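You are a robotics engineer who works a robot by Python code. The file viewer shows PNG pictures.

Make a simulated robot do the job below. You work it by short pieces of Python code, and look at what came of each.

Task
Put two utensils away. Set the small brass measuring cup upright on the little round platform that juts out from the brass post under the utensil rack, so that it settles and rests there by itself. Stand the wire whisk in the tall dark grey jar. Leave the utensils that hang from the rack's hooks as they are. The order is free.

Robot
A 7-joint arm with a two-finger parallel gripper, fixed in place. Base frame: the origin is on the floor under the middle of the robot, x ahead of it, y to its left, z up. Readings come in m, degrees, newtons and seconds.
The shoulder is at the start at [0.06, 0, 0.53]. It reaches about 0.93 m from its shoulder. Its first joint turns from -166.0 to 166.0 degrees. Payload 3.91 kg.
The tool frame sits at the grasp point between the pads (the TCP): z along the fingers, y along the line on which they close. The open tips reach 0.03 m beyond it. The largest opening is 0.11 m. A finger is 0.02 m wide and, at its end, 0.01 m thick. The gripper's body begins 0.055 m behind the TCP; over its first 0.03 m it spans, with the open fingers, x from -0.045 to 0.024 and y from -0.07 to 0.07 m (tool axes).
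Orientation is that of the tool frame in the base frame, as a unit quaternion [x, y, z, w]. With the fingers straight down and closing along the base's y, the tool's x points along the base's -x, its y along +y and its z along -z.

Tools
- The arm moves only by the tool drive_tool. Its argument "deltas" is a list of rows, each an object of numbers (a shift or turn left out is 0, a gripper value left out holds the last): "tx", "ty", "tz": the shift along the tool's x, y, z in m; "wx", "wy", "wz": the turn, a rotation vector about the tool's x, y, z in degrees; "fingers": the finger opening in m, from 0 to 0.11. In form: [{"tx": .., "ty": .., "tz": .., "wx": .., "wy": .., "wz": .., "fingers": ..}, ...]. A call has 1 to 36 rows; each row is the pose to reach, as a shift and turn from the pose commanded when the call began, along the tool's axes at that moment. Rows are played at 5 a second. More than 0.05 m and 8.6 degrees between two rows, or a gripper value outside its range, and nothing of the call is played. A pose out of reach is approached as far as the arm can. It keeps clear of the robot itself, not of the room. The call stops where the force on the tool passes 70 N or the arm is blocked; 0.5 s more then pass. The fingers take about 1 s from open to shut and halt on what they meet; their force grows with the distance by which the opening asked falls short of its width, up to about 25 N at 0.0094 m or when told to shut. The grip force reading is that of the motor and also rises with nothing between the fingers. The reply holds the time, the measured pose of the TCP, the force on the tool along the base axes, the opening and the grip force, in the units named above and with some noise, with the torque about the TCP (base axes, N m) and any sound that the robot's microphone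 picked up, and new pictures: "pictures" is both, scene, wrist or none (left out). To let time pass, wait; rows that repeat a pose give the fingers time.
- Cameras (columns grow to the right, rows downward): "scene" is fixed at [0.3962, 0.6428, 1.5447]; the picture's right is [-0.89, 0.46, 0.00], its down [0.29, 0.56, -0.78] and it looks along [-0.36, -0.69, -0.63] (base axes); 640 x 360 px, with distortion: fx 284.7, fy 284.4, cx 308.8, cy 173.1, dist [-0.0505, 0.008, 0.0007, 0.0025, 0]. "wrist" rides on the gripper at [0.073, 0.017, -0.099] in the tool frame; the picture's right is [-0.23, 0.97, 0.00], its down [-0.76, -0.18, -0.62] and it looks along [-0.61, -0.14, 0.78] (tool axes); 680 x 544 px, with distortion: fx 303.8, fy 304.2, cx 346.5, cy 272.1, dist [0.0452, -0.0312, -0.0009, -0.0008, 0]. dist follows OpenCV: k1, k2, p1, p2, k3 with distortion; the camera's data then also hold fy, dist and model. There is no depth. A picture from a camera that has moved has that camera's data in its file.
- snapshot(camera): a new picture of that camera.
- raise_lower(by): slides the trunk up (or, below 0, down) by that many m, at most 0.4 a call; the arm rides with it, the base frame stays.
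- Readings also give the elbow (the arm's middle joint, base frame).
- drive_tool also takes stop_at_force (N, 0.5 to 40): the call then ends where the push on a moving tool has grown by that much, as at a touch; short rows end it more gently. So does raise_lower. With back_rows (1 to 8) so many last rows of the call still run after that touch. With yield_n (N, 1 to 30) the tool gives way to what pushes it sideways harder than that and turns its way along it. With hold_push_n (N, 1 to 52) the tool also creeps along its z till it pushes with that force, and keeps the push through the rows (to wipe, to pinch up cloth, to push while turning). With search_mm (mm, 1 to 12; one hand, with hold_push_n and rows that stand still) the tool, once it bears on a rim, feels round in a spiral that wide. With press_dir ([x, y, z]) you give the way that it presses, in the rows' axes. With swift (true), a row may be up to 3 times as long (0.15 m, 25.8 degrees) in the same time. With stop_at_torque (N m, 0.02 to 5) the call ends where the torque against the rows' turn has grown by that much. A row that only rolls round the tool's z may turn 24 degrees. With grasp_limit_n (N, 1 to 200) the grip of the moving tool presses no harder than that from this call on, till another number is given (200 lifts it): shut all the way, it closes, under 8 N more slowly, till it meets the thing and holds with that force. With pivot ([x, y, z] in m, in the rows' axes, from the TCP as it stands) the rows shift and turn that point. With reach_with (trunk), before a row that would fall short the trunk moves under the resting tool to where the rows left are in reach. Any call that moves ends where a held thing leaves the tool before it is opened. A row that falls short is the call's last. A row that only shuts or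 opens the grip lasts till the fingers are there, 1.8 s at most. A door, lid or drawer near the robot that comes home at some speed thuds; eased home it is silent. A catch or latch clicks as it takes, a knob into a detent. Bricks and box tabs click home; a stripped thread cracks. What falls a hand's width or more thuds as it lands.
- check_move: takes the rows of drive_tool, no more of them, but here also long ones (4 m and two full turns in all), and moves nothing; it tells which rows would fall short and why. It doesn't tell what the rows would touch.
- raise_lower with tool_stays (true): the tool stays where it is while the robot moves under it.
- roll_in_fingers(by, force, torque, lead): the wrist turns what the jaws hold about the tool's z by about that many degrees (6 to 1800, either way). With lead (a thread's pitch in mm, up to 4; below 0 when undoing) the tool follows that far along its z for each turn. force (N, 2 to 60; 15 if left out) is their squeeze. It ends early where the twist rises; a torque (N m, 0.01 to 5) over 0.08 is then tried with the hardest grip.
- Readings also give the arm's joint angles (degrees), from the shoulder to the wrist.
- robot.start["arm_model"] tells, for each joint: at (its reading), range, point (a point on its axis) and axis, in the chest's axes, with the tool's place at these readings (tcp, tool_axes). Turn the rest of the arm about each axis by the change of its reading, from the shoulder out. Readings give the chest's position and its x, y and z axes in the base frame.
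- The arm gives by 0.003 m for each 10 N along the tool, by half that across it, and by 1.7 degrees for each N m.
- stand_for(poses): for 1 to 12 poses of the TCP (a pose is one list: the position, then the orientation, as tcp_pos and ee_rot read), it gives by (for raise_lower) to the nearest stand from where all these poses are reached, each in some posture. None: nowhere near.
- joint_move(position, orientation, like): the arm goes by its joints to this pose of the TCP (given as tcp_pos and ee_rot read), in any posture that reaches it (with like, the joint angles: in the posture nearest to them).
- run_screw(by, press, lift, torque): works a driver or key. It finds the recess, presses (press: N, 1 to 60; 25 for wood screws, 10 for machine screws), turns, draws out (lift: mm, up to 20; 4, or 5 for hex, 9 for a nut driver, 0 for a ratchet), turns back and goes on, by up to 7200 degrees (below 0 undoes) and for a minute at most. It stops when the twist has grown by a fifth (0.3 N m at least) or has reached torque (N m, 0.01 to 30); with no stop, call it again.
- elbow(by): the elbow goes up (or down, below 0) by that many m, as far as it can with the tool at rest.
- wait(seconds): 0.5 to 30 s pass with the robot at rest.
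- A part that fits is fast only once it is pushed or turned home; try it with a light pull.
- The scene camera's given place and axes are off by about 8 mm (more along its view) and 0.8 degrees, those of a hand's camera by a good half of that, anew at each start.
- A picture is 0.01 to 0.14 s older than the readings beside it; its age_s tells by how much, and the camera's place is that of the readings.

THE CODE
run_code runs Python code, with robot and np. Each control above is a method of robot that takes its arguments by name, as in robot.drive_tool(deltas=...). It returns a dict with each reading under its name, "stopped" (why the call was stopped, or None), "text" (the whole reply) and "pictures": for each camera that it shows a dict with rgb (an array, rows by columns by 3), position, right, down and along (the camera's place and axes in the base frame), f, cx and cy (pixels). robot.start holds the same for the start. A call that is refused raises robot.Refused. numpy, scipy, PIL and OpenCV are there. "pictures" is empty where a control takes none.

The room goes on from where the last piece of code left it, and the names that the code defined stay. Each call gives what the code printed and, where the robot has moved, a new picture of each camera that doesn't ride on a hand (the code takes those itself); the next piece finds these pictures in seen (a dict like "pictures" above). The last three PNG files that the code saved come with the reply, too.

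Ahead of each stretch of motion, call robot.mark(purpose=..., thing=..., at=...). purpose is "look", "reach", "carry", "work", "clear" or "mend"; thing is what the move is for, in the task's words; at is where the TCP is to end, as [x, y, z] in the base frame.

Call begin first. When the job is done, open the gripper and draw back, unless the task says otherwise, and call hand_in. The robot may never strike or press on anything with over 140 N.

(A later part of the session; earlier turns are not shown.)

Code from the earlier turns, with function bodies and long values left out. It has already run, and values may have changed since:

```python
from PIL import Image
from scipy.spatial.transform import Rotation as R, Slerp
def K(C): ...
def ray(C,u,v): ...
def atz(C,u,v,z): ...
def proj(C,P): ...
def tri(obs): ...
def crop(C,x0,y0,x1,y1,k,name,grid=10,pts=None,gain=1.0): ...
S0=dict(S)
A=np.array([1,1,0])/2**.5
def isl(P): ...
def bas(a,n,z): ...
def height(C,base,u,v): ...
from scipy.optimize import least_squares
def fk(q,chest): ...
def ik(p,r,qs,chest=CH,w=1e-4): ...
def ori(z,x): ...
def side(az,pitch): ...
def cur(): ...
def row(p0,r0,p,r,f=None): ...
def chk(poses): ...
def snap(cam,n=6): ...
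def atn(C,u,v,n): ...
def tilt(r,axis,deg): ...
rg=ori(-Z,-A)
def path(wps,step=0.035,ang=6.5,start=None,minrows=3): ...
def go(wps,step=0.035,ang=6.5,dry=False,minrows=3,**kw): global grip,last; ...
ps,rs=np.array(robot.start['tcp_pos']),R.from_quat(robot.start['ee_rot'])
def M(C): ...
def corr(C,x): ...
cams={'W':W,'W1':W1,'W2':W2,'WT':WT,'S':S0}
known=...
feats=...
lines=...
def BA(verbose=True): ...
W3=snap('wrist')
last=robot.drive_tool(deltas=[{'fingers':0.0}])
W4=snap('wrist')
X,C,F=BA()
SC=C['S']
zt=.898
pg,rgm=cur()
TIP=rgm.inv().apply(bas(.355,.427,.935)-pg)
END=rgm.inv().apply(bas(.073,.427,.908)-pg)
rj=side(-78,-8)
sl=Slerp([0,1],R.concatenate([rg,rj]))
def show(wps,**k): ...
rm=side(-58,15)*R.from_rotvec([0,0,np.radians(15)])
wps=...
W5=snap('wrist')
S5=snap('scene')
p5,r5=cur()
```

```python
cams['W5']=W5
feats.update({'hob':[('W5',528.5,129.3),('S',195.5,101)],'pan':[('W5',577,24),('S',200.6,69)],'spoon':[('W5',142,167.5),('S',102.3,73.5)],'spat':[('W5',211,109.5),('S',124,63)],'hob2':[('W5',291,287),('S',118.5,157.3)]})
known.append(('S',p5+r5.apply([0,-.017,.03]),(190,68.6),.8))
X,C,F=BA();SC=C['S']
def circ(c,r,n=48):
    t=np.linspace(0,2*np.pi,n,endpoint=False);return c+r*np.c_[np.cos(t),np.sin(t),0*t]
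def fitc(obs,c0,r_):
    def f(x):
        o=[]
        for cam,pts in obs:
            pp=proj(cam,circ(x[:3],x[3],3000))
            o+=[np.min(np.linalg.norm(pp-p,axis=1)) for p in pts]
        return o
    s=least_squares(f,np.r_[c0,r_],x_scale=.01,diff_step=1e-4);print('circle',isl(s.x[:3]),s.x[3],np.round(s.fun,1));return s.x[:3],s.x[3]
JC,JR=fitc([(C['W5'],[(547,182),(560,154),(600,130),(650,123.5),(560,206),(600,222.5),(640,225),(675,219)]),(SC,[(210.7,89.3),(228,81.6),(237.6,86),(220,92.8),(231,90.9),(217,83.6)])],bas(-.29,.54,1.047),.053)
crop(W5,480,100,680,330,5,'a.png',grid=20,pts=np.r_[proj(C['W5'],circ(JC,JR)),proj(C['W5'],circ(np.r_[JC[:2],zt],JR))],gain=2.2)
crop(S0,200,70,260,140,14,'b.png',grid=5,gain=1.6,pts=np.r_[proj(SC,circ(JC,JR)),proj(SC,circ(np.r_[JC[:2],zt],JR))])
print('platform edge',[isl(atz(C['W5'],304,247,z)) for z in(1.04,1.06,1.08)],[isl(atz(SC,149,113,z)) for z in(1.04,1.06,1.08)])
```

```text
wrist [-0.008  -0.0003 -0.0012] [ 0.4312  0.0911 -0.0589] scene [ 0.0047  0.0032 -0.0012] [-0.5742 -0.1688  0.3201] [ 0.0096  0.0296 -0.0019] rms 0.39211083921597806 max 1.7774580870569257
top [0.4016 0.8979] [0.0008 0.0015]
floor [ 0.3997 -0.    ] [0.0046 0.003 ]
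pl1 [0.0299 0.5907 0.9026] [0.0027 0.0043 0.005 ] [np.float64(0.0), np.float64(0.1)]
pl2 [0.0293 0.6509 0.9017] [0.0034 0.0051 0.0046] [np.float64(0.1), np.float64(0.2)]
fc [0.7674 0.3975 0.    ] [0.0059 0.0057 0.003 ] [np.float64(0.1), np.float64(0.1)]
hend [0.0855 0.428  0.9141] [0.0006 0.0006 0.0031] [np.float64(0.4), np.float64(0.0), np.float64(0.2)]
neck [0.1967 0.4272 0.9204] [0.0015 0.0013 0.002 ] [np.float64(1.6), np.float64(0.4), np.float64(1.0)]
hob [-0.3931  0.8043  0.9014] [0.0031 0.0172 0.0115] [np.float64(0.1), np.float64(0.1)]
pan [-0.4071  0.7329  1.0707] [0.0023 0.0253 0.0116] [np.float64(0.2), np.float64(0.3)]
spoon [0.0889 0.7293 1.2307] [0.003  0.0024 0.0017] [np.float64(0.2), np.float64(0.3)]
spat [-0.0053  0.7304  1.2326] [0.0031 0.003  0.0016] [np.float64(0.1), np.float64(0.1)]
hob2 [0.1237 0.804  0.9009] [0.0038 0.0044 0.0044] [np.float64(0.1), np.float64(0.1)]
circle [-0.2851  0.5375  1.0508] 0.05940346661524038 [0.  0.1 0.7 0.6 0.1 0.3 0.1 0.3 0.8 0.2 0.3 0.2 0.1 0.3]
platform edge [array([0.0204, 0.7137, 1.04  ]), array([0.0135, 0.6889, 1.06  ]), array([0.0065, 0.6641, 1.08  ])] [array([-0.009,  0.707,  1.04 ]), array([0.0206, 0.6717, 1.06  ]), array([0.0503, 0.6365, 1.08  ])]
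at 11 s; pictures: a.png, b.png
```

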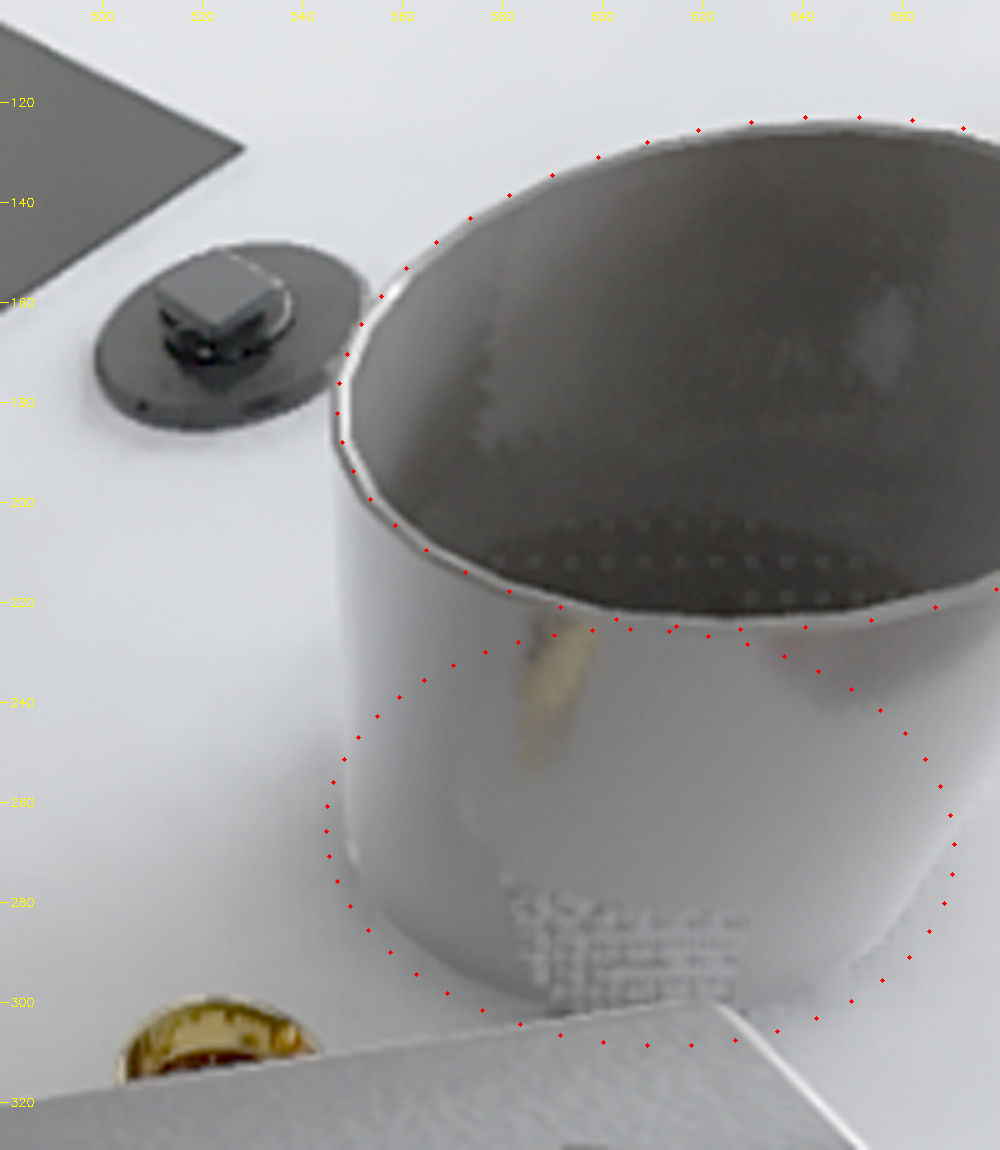

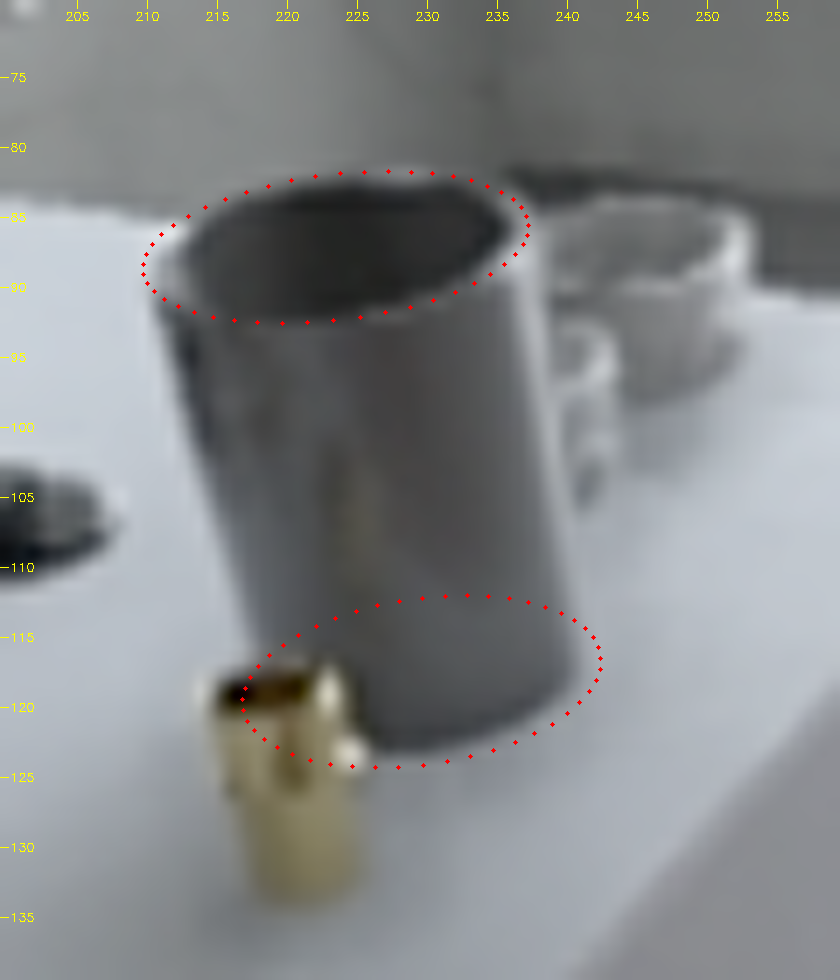

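```python
AXW=(END-TIP)/np.linalg.norm(END-TIP);BAL=TIP+.033*AXW
def wpose(az,lean,off,z):
    r=side(az,lean-5.9);d=np.array([np.cos(np.radians(az)),np.sin(np.radians(az)),0])
    return np.r_[JC[:2],z]+off*d-r.apply(BAL),r
for az in(-78,-85,-92):
    mid=(bas(-.16,.485,1.255),side((az-58)/2,3)*R.from_rotvec([0,0,np.radians(8)]))
    print(az,isl(wpose(az,-3,0,1.102)[0]));chk([mid,wpose(az,-3,0,1.102),wpose(az,3,-.003,1.01),wpose(az,24,-.011,.96),wpose(az,25,-.011,.93)])
```

```text
-78 [-0.2727  0.5168  1.2636]
every row is in reach
-85 [-0.2702  0.5185  1.2636]
every row is in reach
-92 [-0.268   0.5204  1.2636]
every row is in reach
at 11 s; pictures: scene
```

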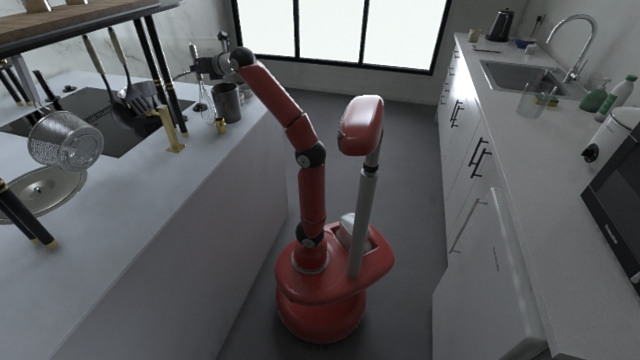

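```python
az=-82
mid=(bas(-.15,.485,1.255),side(-68,4)*R.from_rotvec([0,0,np.radians(8)]))
if go([mid]):
    W6=robot.snapshot(camera='wrist')['pictures']['wrist']
    go([wpose(az,-3,0,1.105)])
W7=snap('wrist');S7=snap('scene');p7,r7=cur()
Image.fromarray(W6['rgb']).resize((1360,1088),Image.BICUBIC).save('a.png')
Image.fromarray(W7['rgb']).resize((1360,1088),Image.BICUBIC).save('c.png')
crop(S7,160,0,300,140,7,'b.png',pts=proj(SC,[p7+r7.apply(TIP),p7+r7.apply(END)]),gain=1.3)
print(isl(p7+r7.apply(TIP)))
```

```text
t: 13.8
tcp_pos: [0.2391, -0.4474, 1.2554]
ee_rot: [0.578, -0.45, 0.589, 0.341]
wrist_force: [0.3, -0.6, -0.6]
moment: [-0.01, 0.02, 0.0]
finger_gap: 0.0194
grasp_force: 24.9
joint angles: [68.6, 2.0, 0.1, 44.9, 0.8, 47.2, -172.8]
elbow: [0.0798, -0.0481, 1.0073]
joints allow a turn about the tool's z of: [340.0, 0.0]
trunk travel left (down, up): [-0.189, 0.001]
chest position: [0.0004, -0.0001, 0.6332]
chest axes: [[1.0, 0.0, -0.0002], [0.0, 1.0, 0.0003], [0.0002, -0.0003, 1.0]]
isl tcp [-0.1473  0.4854  1.2554] elbow [0.0224 0.0904 1.0073]
t: 15.6
tcp_pos: [0.173, -0.5584, 1.2672]
ee_rot: [0.488, -0.427, 0.576, 0.497]
wrist_force: [0.7, -1.0, -1.5]
moment: [0.01, 0.0, 0.03]
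finger_gap: 0.0194
grasp_force: 24.7
joint angles: [79.5, 13.0, 4.8, 38.5, -13.9, 30.0, -169.8]
elbow: [0.0844, -0.1179, 0.9895]
joints allow a turn about the tool's z of: [360.0, 0.0]
trunk travel left (down, up): [-0.189, 0.001]
chest position: [0.0004, 0.0004, 0.6324]
chest axes: [[1.0, 0.0, -0.0001], [0.0, 1.0, 0.001], [0.0001, -0.001, 1.0]]
isl tcp [-0.2725  0.5172  1.2672] elbow [-0.0237  0.143   0.9895]
[-0.2869  0.5397  1.0727]
at 16 s; pictures: scene, a.png, c.png, b.png
```

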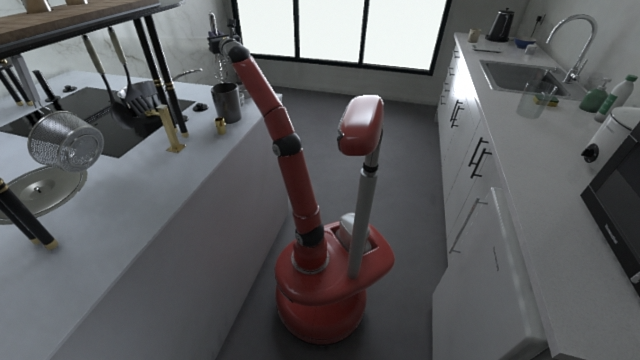

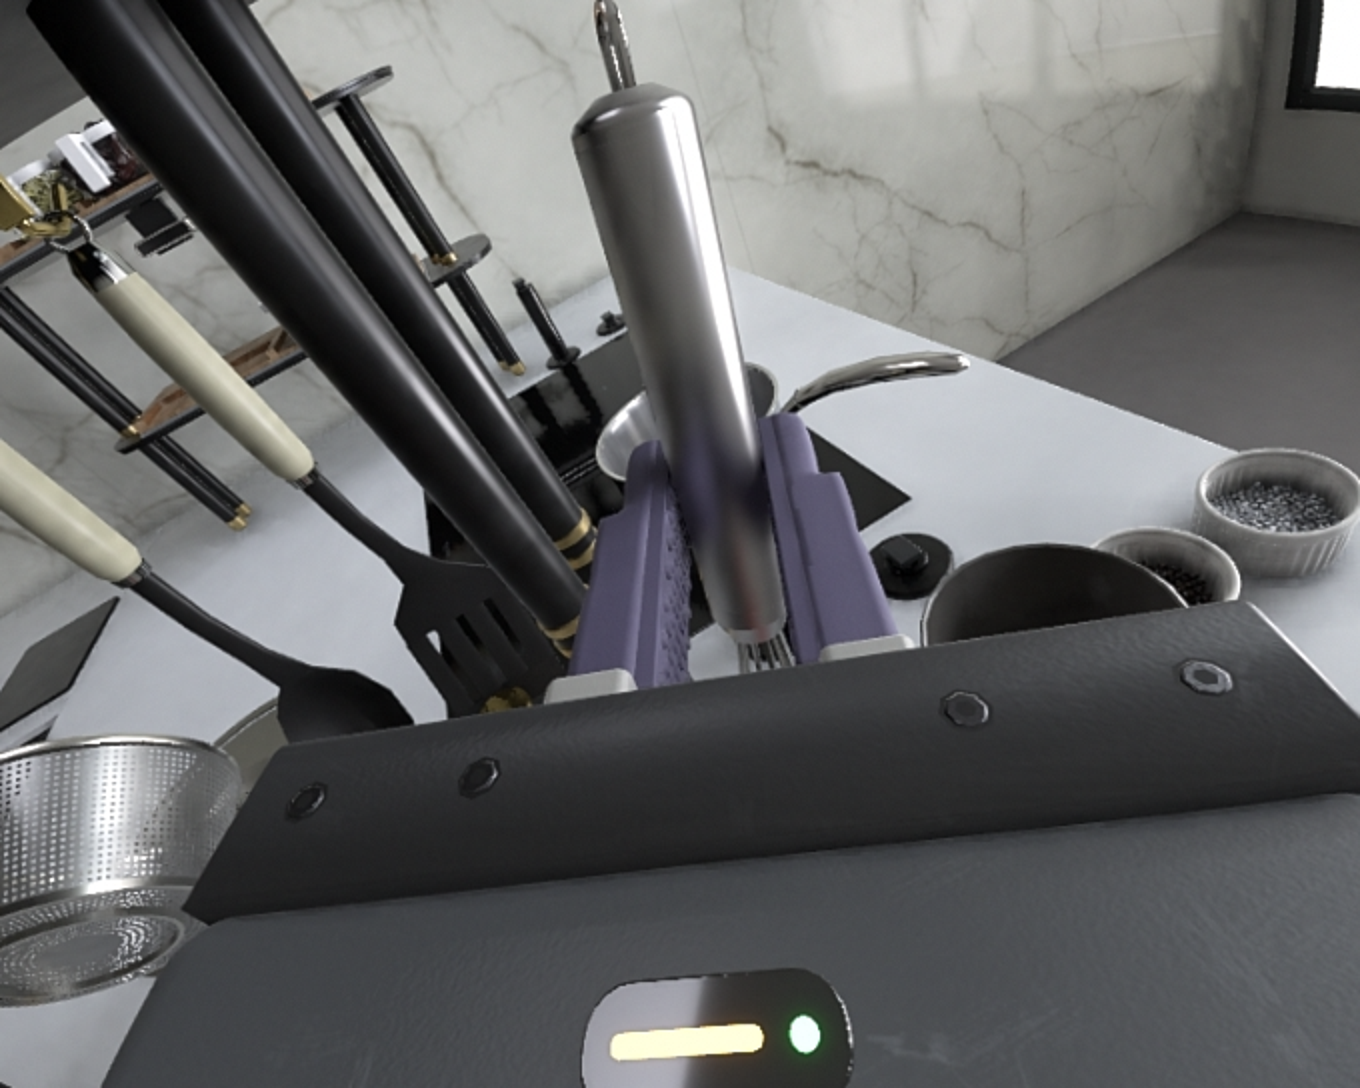

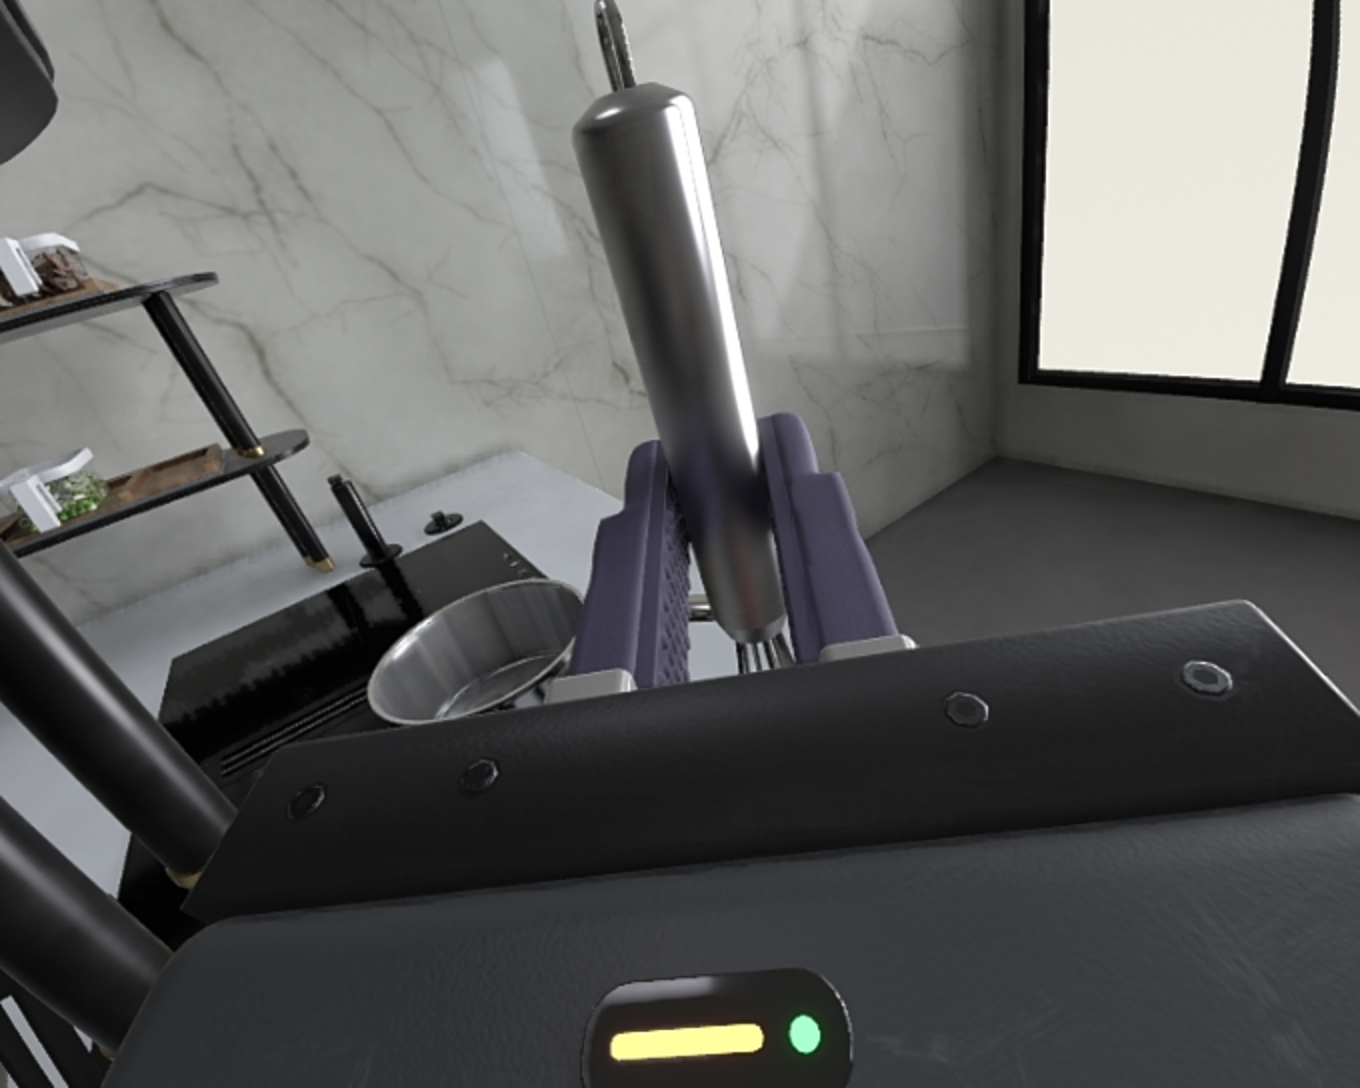

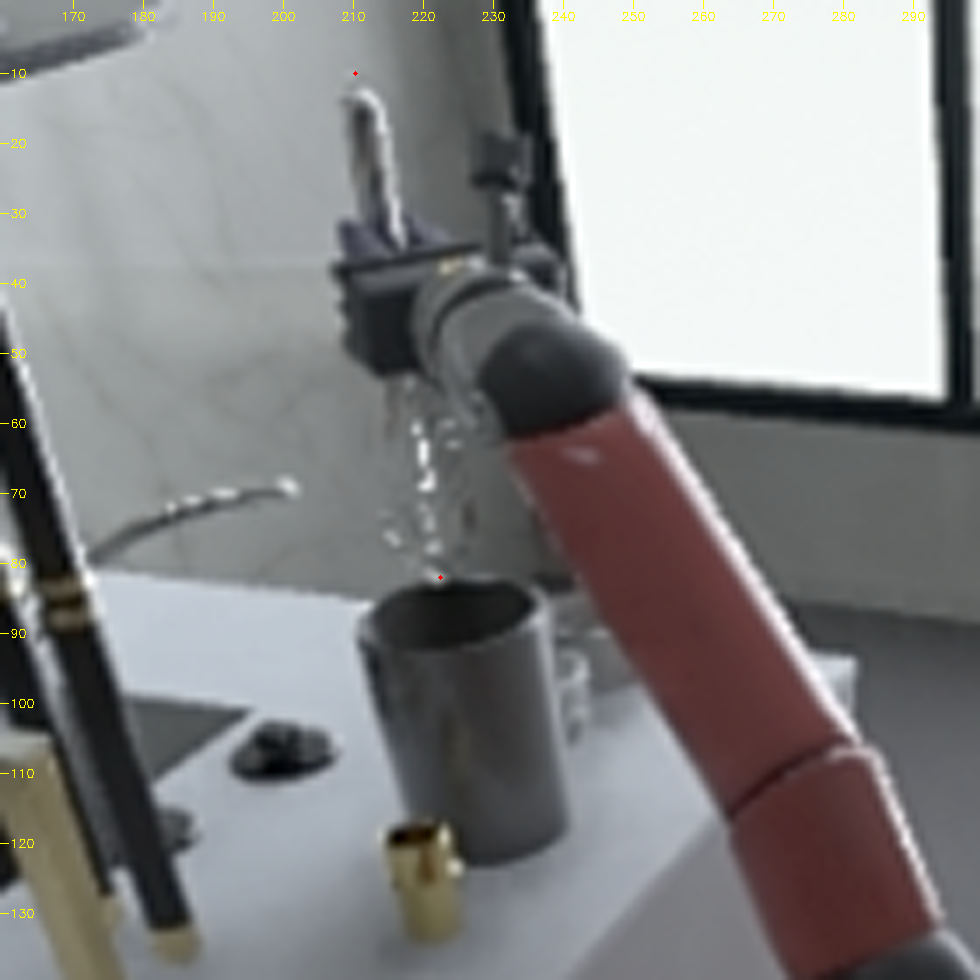

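```python
C6=corr(W6,X[:6])
print([round(float(np.linalg.norm(atz(C6,*p,JC[2])-JC)),4) for p in[(460,318),(480,283),(525,271.5),(570,283),(593,302)]])
if go([wpose(az,1,-.002,1.04),wpose(az,12,-.006,1.0),wpose(az,23,-.010,.975)],step=.025,ang=5):
    go([wpose(az,24,-.011,.926)],step=.005,stop_at_force=3)
W8=snap('wrist');S8=snap('scene');p8,r8=cur()
print('balloon',isl(p8+r8.apply(BAL)))
Image.fromarray(W8['rgb']).resize((1360,1088),Image.BICUBIC).save('a.png')
crop(S8,160,20,300,160,7,'b.png',pts=proj(SC,[p8+r8.apply(TIP),p8+r8.apply(END)]),gain=1.3)
```

```text
[0.0597, 0.0589, 0.0588, 0.0588, 0.0592]
t: 17.9
tcp_pos: [0.1829, -0.6207, 1.1305]
ee_rot: [0.606, -0.529, 0.446, 0.392]
wrist_force: [-1.2, 0.8, -0.9]
moment: [-0.03, 0.01, 0.01]
finger_gap: 0.0194
grasp_force: 24.9
joint angles: [80.4, 20.6, 6.8, 36.3, -11.3, 50.7, -172.8]
elbow: [0.0911, -0.163, 0.9697]
joints allow a turn about the tool's z of: [360.0, 0.0]
trunk travel left (down, up): [-0.189, 0.001]
chest position: [0.0004, -0.0, 0.6324]
chest axes: [[1.0, 0.0, -0.0002], [0.0, 1.0, 0.0016], [0.0002, -0.0016, 1.0]]
isl tcp [-0.3096  0.5682  1.1305] elbow [-0.0508  0.1797  0.9697]
t: 21.5
tcp_pos: [0.1844, -0.6222, 1.0807]
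ee_rot: [0.612, -0.531, 0.443, 0.384]
wrist_force: [-0.7, -1.5, 0.0]
moment: [-0.19, -0.04, -0.03]
finger_gap: 0.0194
grasp_force: 24.8
joint angles: [81.7, 14.3, 6.5, 55.0, -10.4, 39.2, -171.4]
elbow: [0.0833, -0.1274, 0.9882]
joints allow a turn about the tool's z of: [360.0, 0.0]
trunk travel left (down, up): [-0.189, 0.001]
chest position: [0.0004, -0.0, 0.6324]
chest axes: [[1.0, 0.0, -0.0001], [0.0, 1.0, 0.0016], [0.0001, -0.0016, 1.0]]
isl tcp [-0.3096  0.5704  1.0807] elbow [-0.0312  0.149   0.9882]
balloon [-0.2775  0.5292  0.9258]
at 21 s; pictures: scene, a.png, b.png
```

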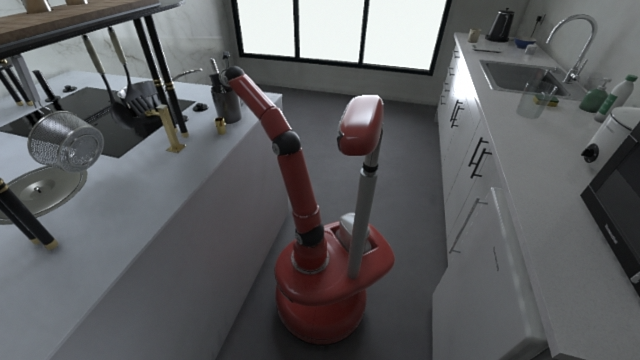

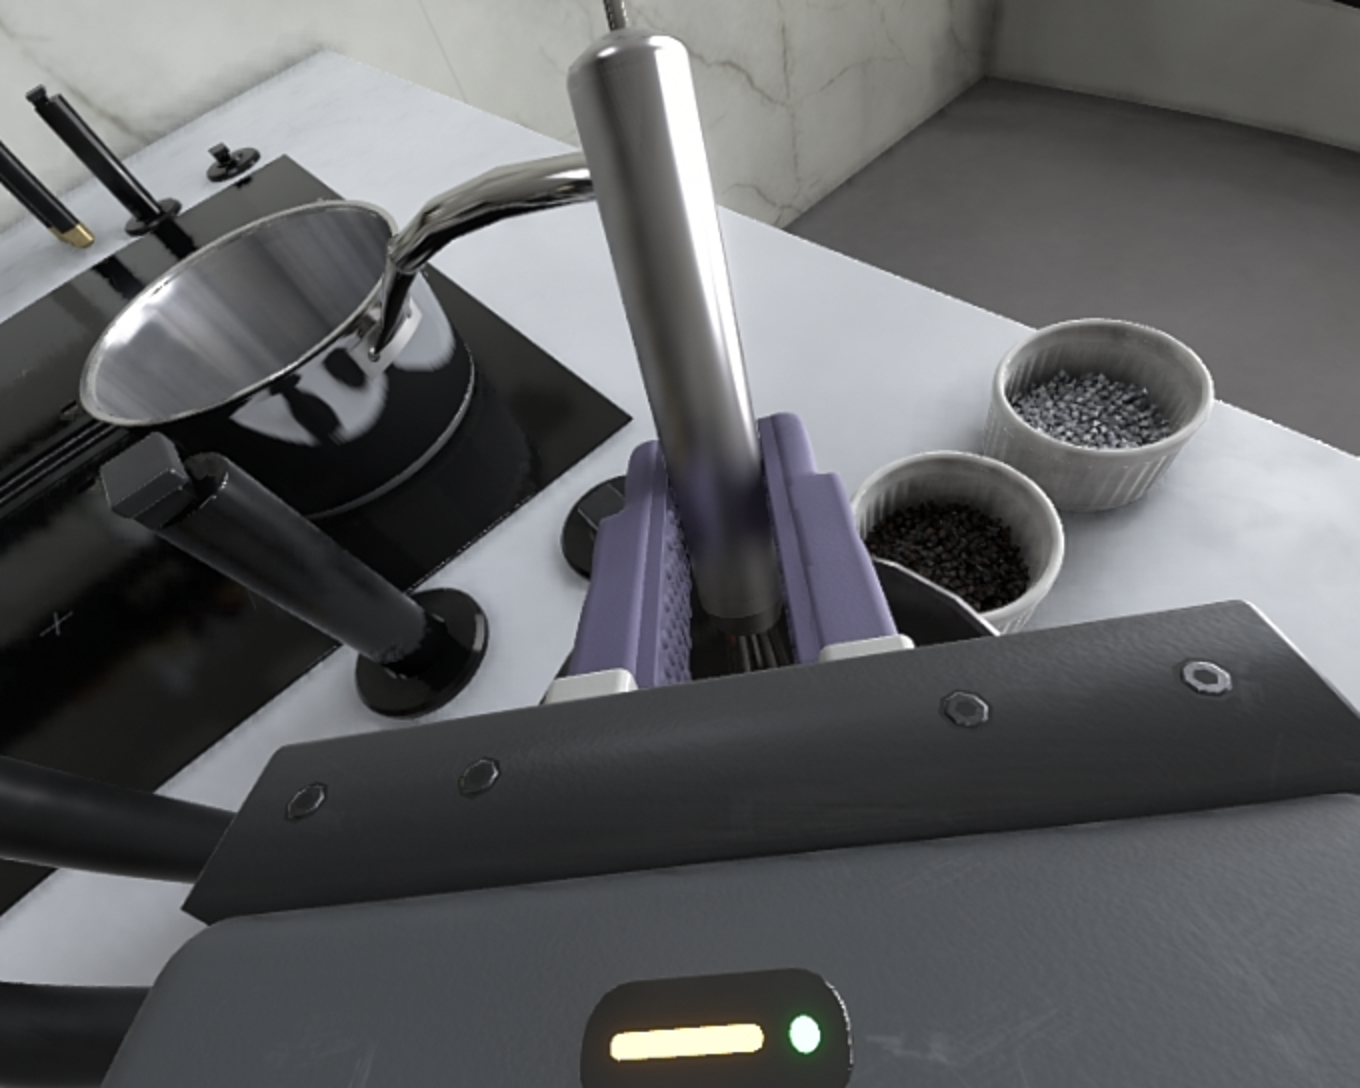

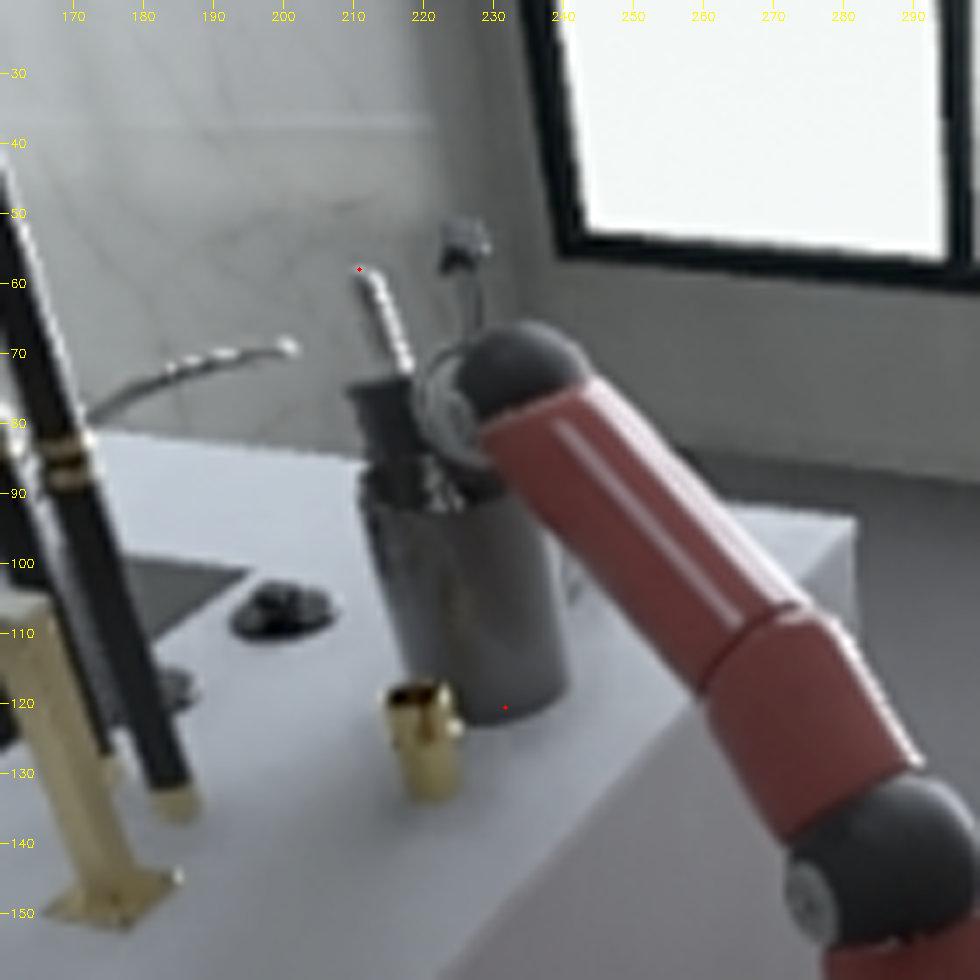

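```python
cams['W6']=W6;cams['W8']=W8
feats['hob']+=[('W6',455.5,248.5),('W8',316,209)];feats['pan'].append(('W6',480,180));feats['spoon'].append(('W6',66,285));feats['spat'].append(('W6',152,236))
feats['far']=[('W6',622,105),('W8',493,38)]
X,C,F=BA();SC=C['S']
crop(W6,180,260,320,380,8,'a.png',gain=2)
crop(W5,240,140,400,350,5,'b.png',gain=2)
crop(S0,120,85,195,160,14,'c.png',grid=5,gain=1.5)
print(isl(tri([(C['W6'],253,353),(SC,149.5,112.7)])[0]),tri([(C['W6'],253,353),(SC,149.5,112.7)])[1])
CC,CR=fitc([(C['W5'],[(503,314),(508,304),(521,299),(535,302.5),(543,310)]),(SC,[(214,119.5),(219,116.7),(223.7,118.3),(219,120.8)])],bas(-.16,.505,.963),.02)
```

```text
wrist [-0.0078 -0.0004 -0.0016] [ 0.3389  0.0233 -0.0016] scene [ 0.0048  0.0023 -0.0017] [-0.6301 -0.1745  0.3269] [ 0.0096  0.0293 -0.0005] rms 0.40053833372021885 max 1.7395282706898028
top [0.4013 0.8982] [0.0008 0.0014]
floor [ 0.4003 -0.0001] [0.004 0.003]
pl1 [0.0296 0.5912 0.9021] [0.0026 0.0043 0.0049] [np.float64(0.0), np.float64(0.1)]
pl2 [0.0289 0.6516 0.9013] [0.0033 0.005  0.0045] [np.float64(0.1), np.float64(0.2)]
fc [0.7681 0.3994 0.    ] [0.0052 0.0049 0.003 ] [np.float64(0.1), np.float64(0.1)]
hend [0.0855 0.4279 0.9143] [0.0006 0.0006 0.0031] [np.float64(0.4), np.float64(0.0), np.float64(0.2)]
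neck [0.1969 0.4272 0.9206] [0.0015 0.0013 0.002 ] [np.float64(1.5), np.float64(0.4), np.float64(1.0)]
hob [-0.3921  0.8022  0.9011] [0.0028 0.0065 0.0057] [np.float64(0.6), np.float64(0.1), np.float64(0.3), np.float64(0.7)]
pan [-0.4088  0.7348  1.0692] [0.002  0.0122 0.0065] [np.float64(0.6), np.float64(0.3), np.float64(0.5)]
spoon [0.0887 0.73   1.2312] [0.0028 0.002  0.0015] [np.float64(0.3), np.float64(0.5), np.float64(0.7)]
spat [-0.0057  0.7313  1.2324] [0.0029 0.0023 0.0015] [np.float64(0.5), np.float64(0.1), np.float64(0.4)]
hob2 [0.1242 0.8036 0.9012] [0.0034 0.0036 0.0037] [np.float64(0.1), np.float64(0.1)]
far [-3.1915  2.283  -0.2414] [0.1463 0.6136 0.2707] [np.float64(0.5), np.float64(0.6)]
[-0.0026  0.6977  1.047 ] [0.0016070352983344727, 0.001607035298334115]
circle [-0.1575  0.5052  0.9658] 0.019071082072461134 [0.1 0.1 0.3 0.2 0.2 0.4 0.  0.8 0.1]
at 21 s; pictures: a.png, b.png, c.png
```

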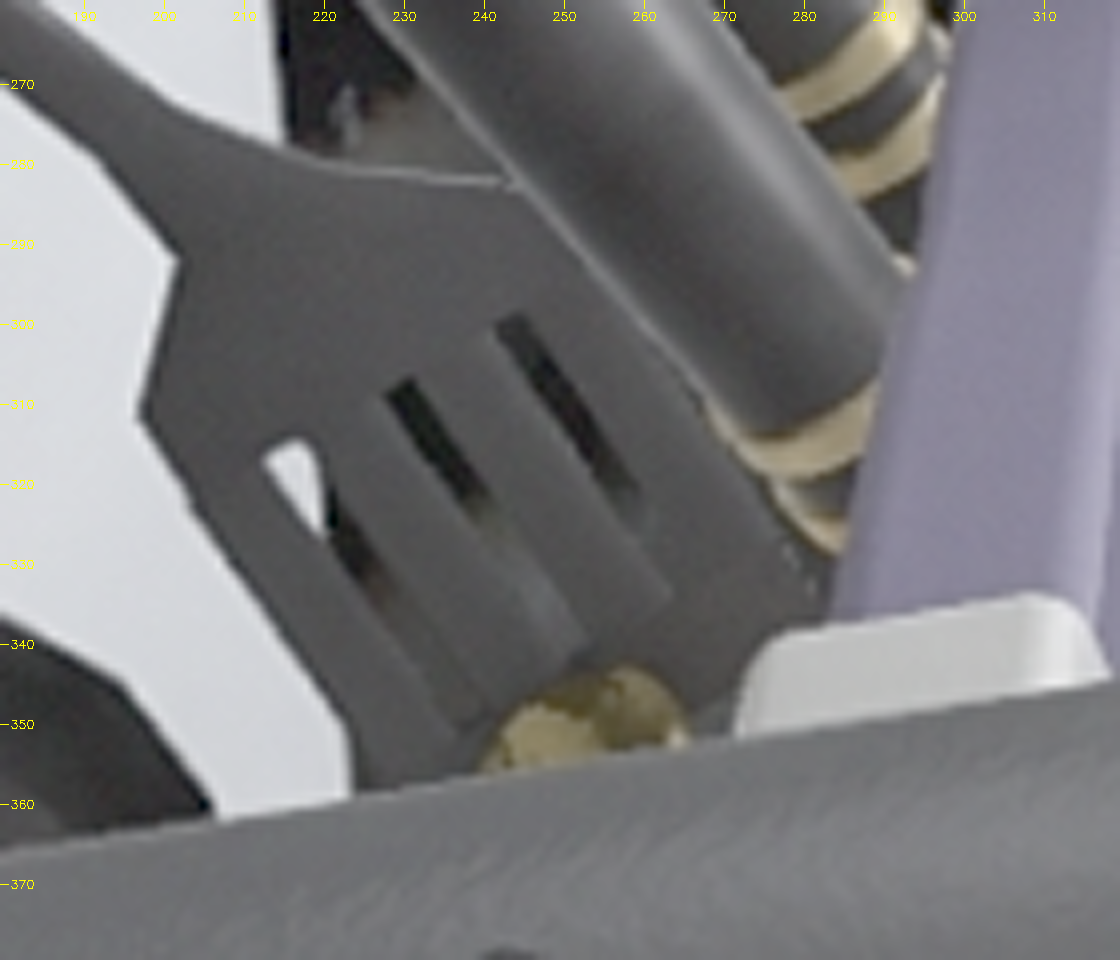

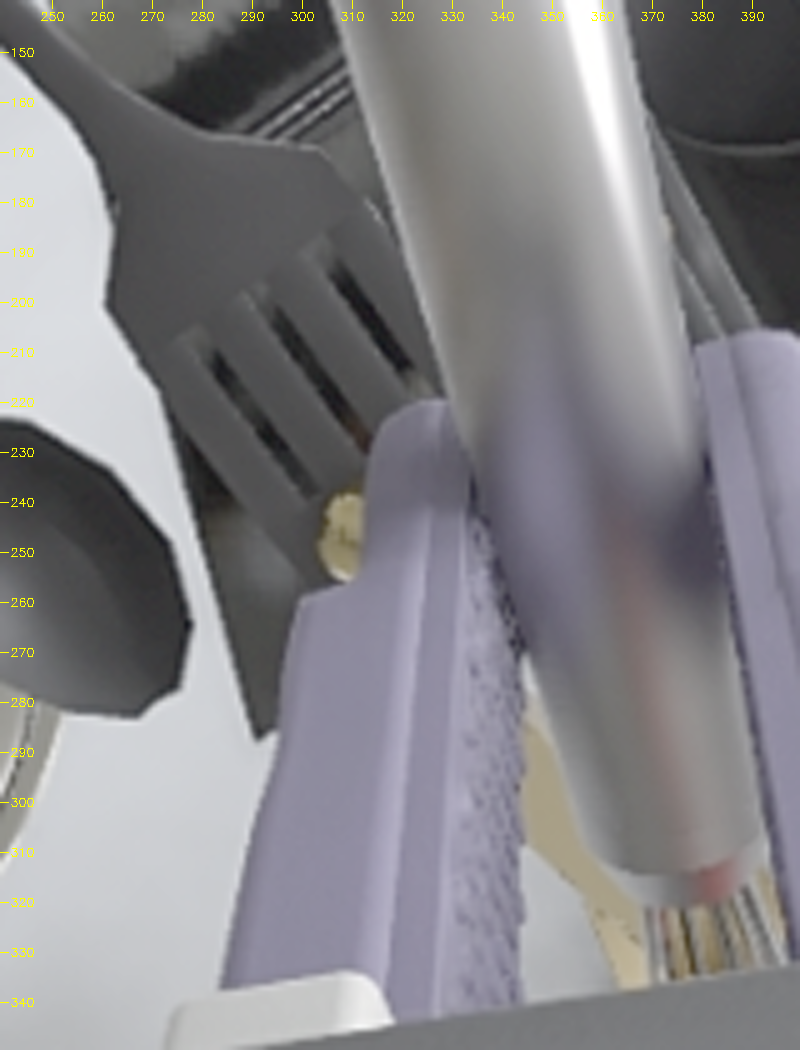

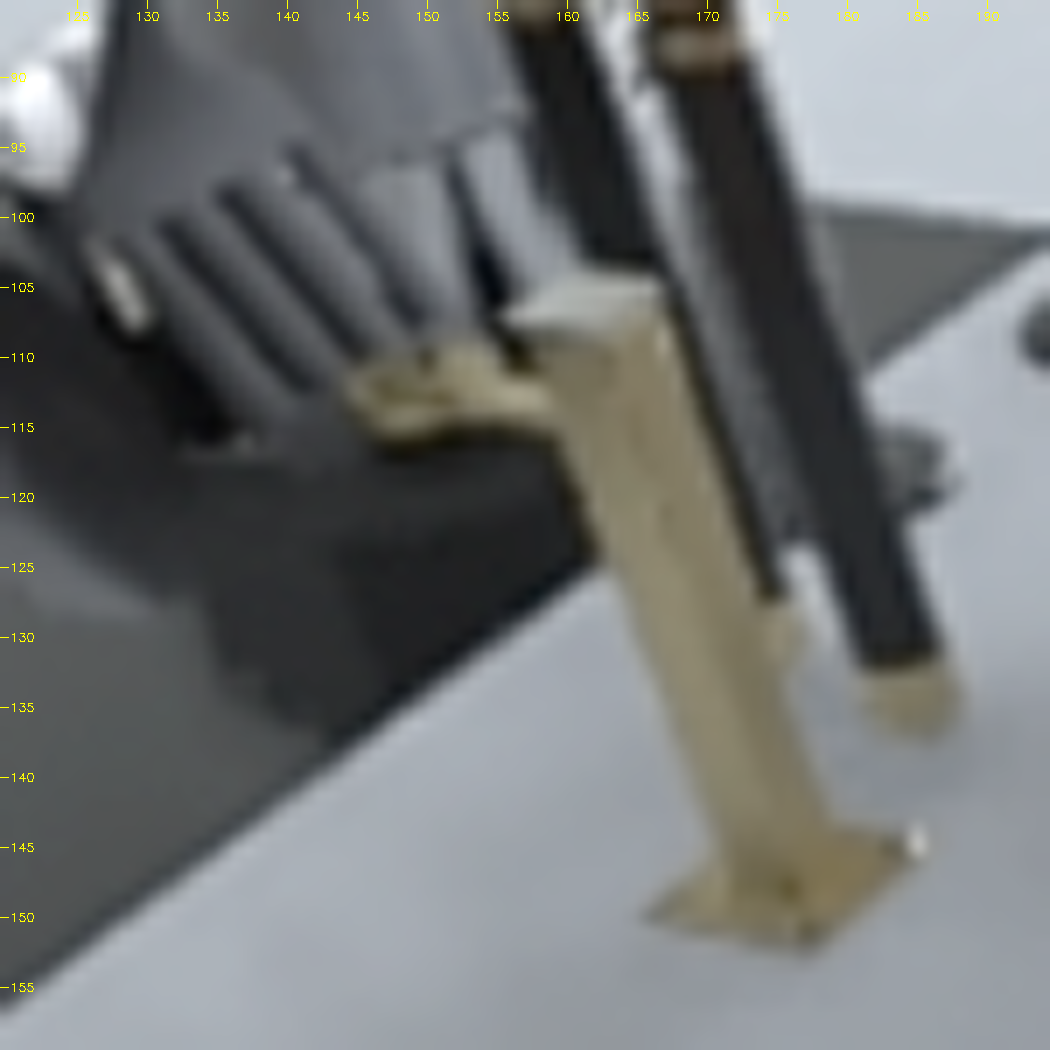

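```python
PC,PR=fitc([(C['W6'],[(239.5,355),(243,348.5),(250,344),(257,342.5),(263,346),(265.5,351)]),(C['W5'],[(303,247.5),(305.5,240),(311,237.5)]),(SC,[(144,112.5),(148,109.7),(153,109),(148,115)])],bas(0,.697,1.047),.017)
for nm,o in {'L':[('W6',197,311.5),('W5',260.5,200),('S',124,100)],'s1':[('W6',214,315.5),('W5',277,207),('S',131,101)],'s2':[('W6',229,307.5),('W5',290,198),('S',135.3,98.3)],'s3':[('W6',242.5,299.5),('W5',303,188.5),('S',139.5,95.5)],
 'b1':[('W6',238,350),('S',141.5,113)],'b2':[('W6',251,341),('S',145.5,110)],'b3':[('W6',261,334),('S',149.5,107.5)],'LL':[('W6',222.5,350),('S',137,115)],'spoontip':[('W5',272,280),('S',130,127)]}.items():
    P,e=tri([(C[c],u,v) for c,u,v in o]);print(nm,isl(P),np.round(e,4))
for p in[(155.5,107),(162,109),(167,104.5),(161,103.7)]:print([isl(atz(SC,*p,z)) for z in(1.075,1.085)])
print(isl(atz(SC,185,144.5,.902)),isl(atz(SC,185,135.5,.899)),isl(atz(SC,174.5,131,.899)))
```

```text
circle [0.0003 0.6919 1.0512] 0.020696541507198636 [0.1 1.2 0.8 0.3 0.8 0.5 0.5 0.4 1.9 0.1 0.3 0.5 0.5]
L [0.0321 0.7589 1.1098] [0.0014 0.0025 0.0029]
s1 [0.0166 0.745  1.0984] [0.0018 0.0007 0.0012]
s2 [-0.0053  0.7441  1.0986] [0.001  0.0008 0.0003]
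s3 [-0.0268  0.7424  1.1001] [0.0006 0.0009 0.0003]
b1 [0.0159 0.716  1.0515] [0. 0.]
b2 [-0.0054  0.7152  1.0536] [0.0001 0.0001]
b3 [-0.0231  0.7112  1.0569] [0.0013 0.0013]
LL [0.0339 0.724  1.0542] [0.0039 0.0039]
spoontip [0.0894 0.7077 1.0312] [0.0031 0.0031]
[array([-0.0031,  0.6557,  1.075 ]), array([0.0126, 0.6379, 1.085 ])]
[array([0.0037, 0.6198, 1.075 ]), array([0.0193, 0.6028, 1.085 ])]
[array([-0.0323,  0.6265,  1.075 ]), array([-0.0159,  0.6093,  1.085 ])]
[array([-0.0318,  0.6543,  1.075 ]), array([-0.0154,  0.6365,  1.085 ])]
[-0.0278  0.5984  0.902 ] [-0.0906  0.6459  0.899 ] [-0.1091  0.7157  0.899 ]
at 21 s; pictures: none, as the robot has not moved
```

```python
def gpose(G,az,ph,back=0.016): 
    r=side(az,ph);return np.array(G)-r.apply([0,0,back]),r
Gc=np.r_[CC[:2],zt+.05];Gp=np.r_[PC[:2],PC[2]+.05]
for ph in(15,20):
  for azp in(-58,-65,-72):
    seq=[(bas(-.265,.511,1.115),side(-82,18)),(bas(-.17,.44,1.085),side(-82,18)),gpose(Gc+[0,0,.02],-82,ph,.085),gpose(Gc,-82,ph),gpose(Gc+[0,0,.05],-80,ph),gpose(bas(0,.56,1.15),azp-5,ph),gpose(Gp+bas(0,-.025,.048),azp,ph),gpose(Gp+[0,0,.015],azp,ph),gpose(Gp,azp,ph)]
    print(ph,azp);chk(seq)
def totool(Cm,u,v,p,r,ax,val):
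    o,d=ray(Cm,u,v);o=r.inv().apply(o-p);d=r.inv().apply(d);return o+d*(val-o[ax])/d[ax]
for uv in[(199,72),(210,79),(210,73),(222,79),(198,58)]:print(uv,[totool(SC,*uv,p5,r5,1,y) for y in(-.055,0)])
for uv in[(192.5,251.5),(187,241.5),(182,243),(176.5,229),(208,246)]:print(uv,[totool(SC,*uv,ps,rs,1,y) for y in(.055,.03)])
```

```text
15 -58
every row is in reach
15 -65
every row is in reach
15 -72
every row is in reach
20 -58
every row is in reach
20 -65
would fall short: row 7 (row 7: the arm is stretched; short by 0.012 m and 1.0 degrees; another posture of the arm reaches the last pose; with reach_with the robot looks for a place from which the rows are in reach)
20 -72
would fall short: row 7, 8 (row 7: the arm is stretched; short by 0.028 m and 1.0 degrees; another posture of the arm reaches the last pose; with reach_with the robot looks for a place from which the rows are in reach)
(199, 72) [array([-0.0175, -0.055 , -0.0646]), array([-0.0133,  0.    ,  0.0101])]
(210, 79) [array([-0.0422, -0.055 , -0.1118]), array([-0.0403,  0.    , -0.0417])]
(210, 73) [array([-0.0251, -0.055 , -0.1168]), array([-0.0216,  0.    , -0.047 ])]
(222, 79) [array([-0.0463, -0.055 , -0.1665]), array([-0.0449,  0.    , -0.1015])]
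(198, 58) [array([ 0.023 , -0.055 , -0.0722]), array([0.0309, 0.    , 0.0017])]
(192.5, 251.5) [array([-0.0221,  0.055 , -0.0572]), array([-0.0256,  0.03  , -0.0277])]
(187, 241.5) [array([-0.024 ,  0.055 , -0.1032]), array([-0.0276,  0.03  , -0.0757])]
(182, 243) [array([-0.0366,  0.055 , -0.1045]), array([-0.0407,  0.03  , -0.0771])]
(176.5, 229) [array([-0.0339,  0.055 , -0.1602]), array([-0.0379,  0.03  , -0.1353])]
(208, 246) [array([ 0.0204,  0.055 , -0.0555]), array([ 0.0189,  0.03  , -0.0259])]
at 21 s; pictures: scene
```

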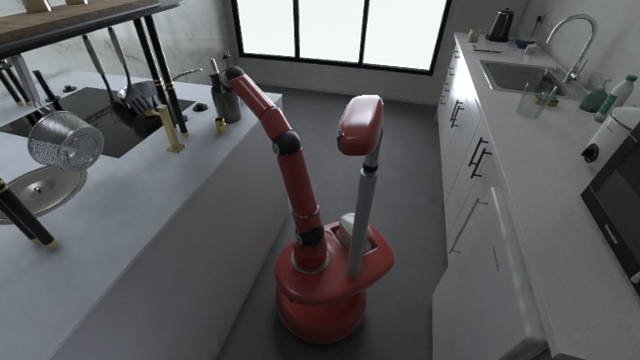

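```python
tgt=bas(-.17,.44,1.085)
robot.mark(purpose='clear',thing='wire whisk',at=list(tgt))
last=robot.drive_tool(deltas=[{'fingers':0.026},{'fingers':0.05}]);grip=.05;print(last['text'])
go([(bas(-.265,.511,1.115),side(-82,18),.065),(tgt,side(-82,18),.07)],step=.028)
W9=snap('wrist');S9=snap('scene');p9,r9=cur()
Image.fromarray(W9['rgb']).resize((1360,1088),Image.BICUBIC).save('a.png')
crop(S9,160,20,300,160,7,'b.png',gain=1.3)
```

```text
t: 22.4
tcp_pos: [0.1829, -0.6217, 1.0796]
ee_rot: [0.612, -0.53, 0.444, 0.383]
wrist_force: [-0.7, -0.3, 1.0]
mean force: [0.36, 0.05, 0.05]
moment: [0.02, 0.01, 0.04]
finger_gap: 0.0501
grasp_force: 0.1
joint angles: [81.8, 14.2, 6.5, 55.2, -10.3, 39.2, -171.5]
elbow: [0.0833, -0.1274, 0.9882]
joints allow a turn about the tool's z of: [360.0, 0.0]
trunk travel left (down, up): [-0.189, 0.001]
chest position: [0.0003, 0.0002, 0.6324]
chest axes: [[1.0, 0.0, -0.0001], [0.0, 1.0, 0.0013], [0.0001, -0.0013, 1.0]]
t: 25.6
tcp_pos: [0.1923, -0.4322, 1.0867]
ee_rot: [0.612, -0.53, 0.441, 0.386]
wrist_force: [-0.4, 0.3, -0.3]
moment: [0.0, -0.04, 0.01]
finger_gap: 0.0678
grasp_force: 0.0
joint angles: [84.7, -14.7, 12.6, 86.0, -13.4, 38.0, -163.5]
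elbow: [0.0602, 0.06, 1.0033]
joints allow a turn about the tool's z of: [360.0, -10.0]
trunk travel left (down, up): [-0.189, 0.001]
chest position: [-0.0011, 0.0009, 0.6341]
chest axes: [[1.0, 0.0, 0.0], [0.0, 1.0, -0.0003], [0.0, 0.0003, 1.0]]
isl tcp [-0.1696  0.4416  1.0867] elbow [0.085  0.0001 1.0033]
at 26 s; pictures: scene, a.png, b.png
```

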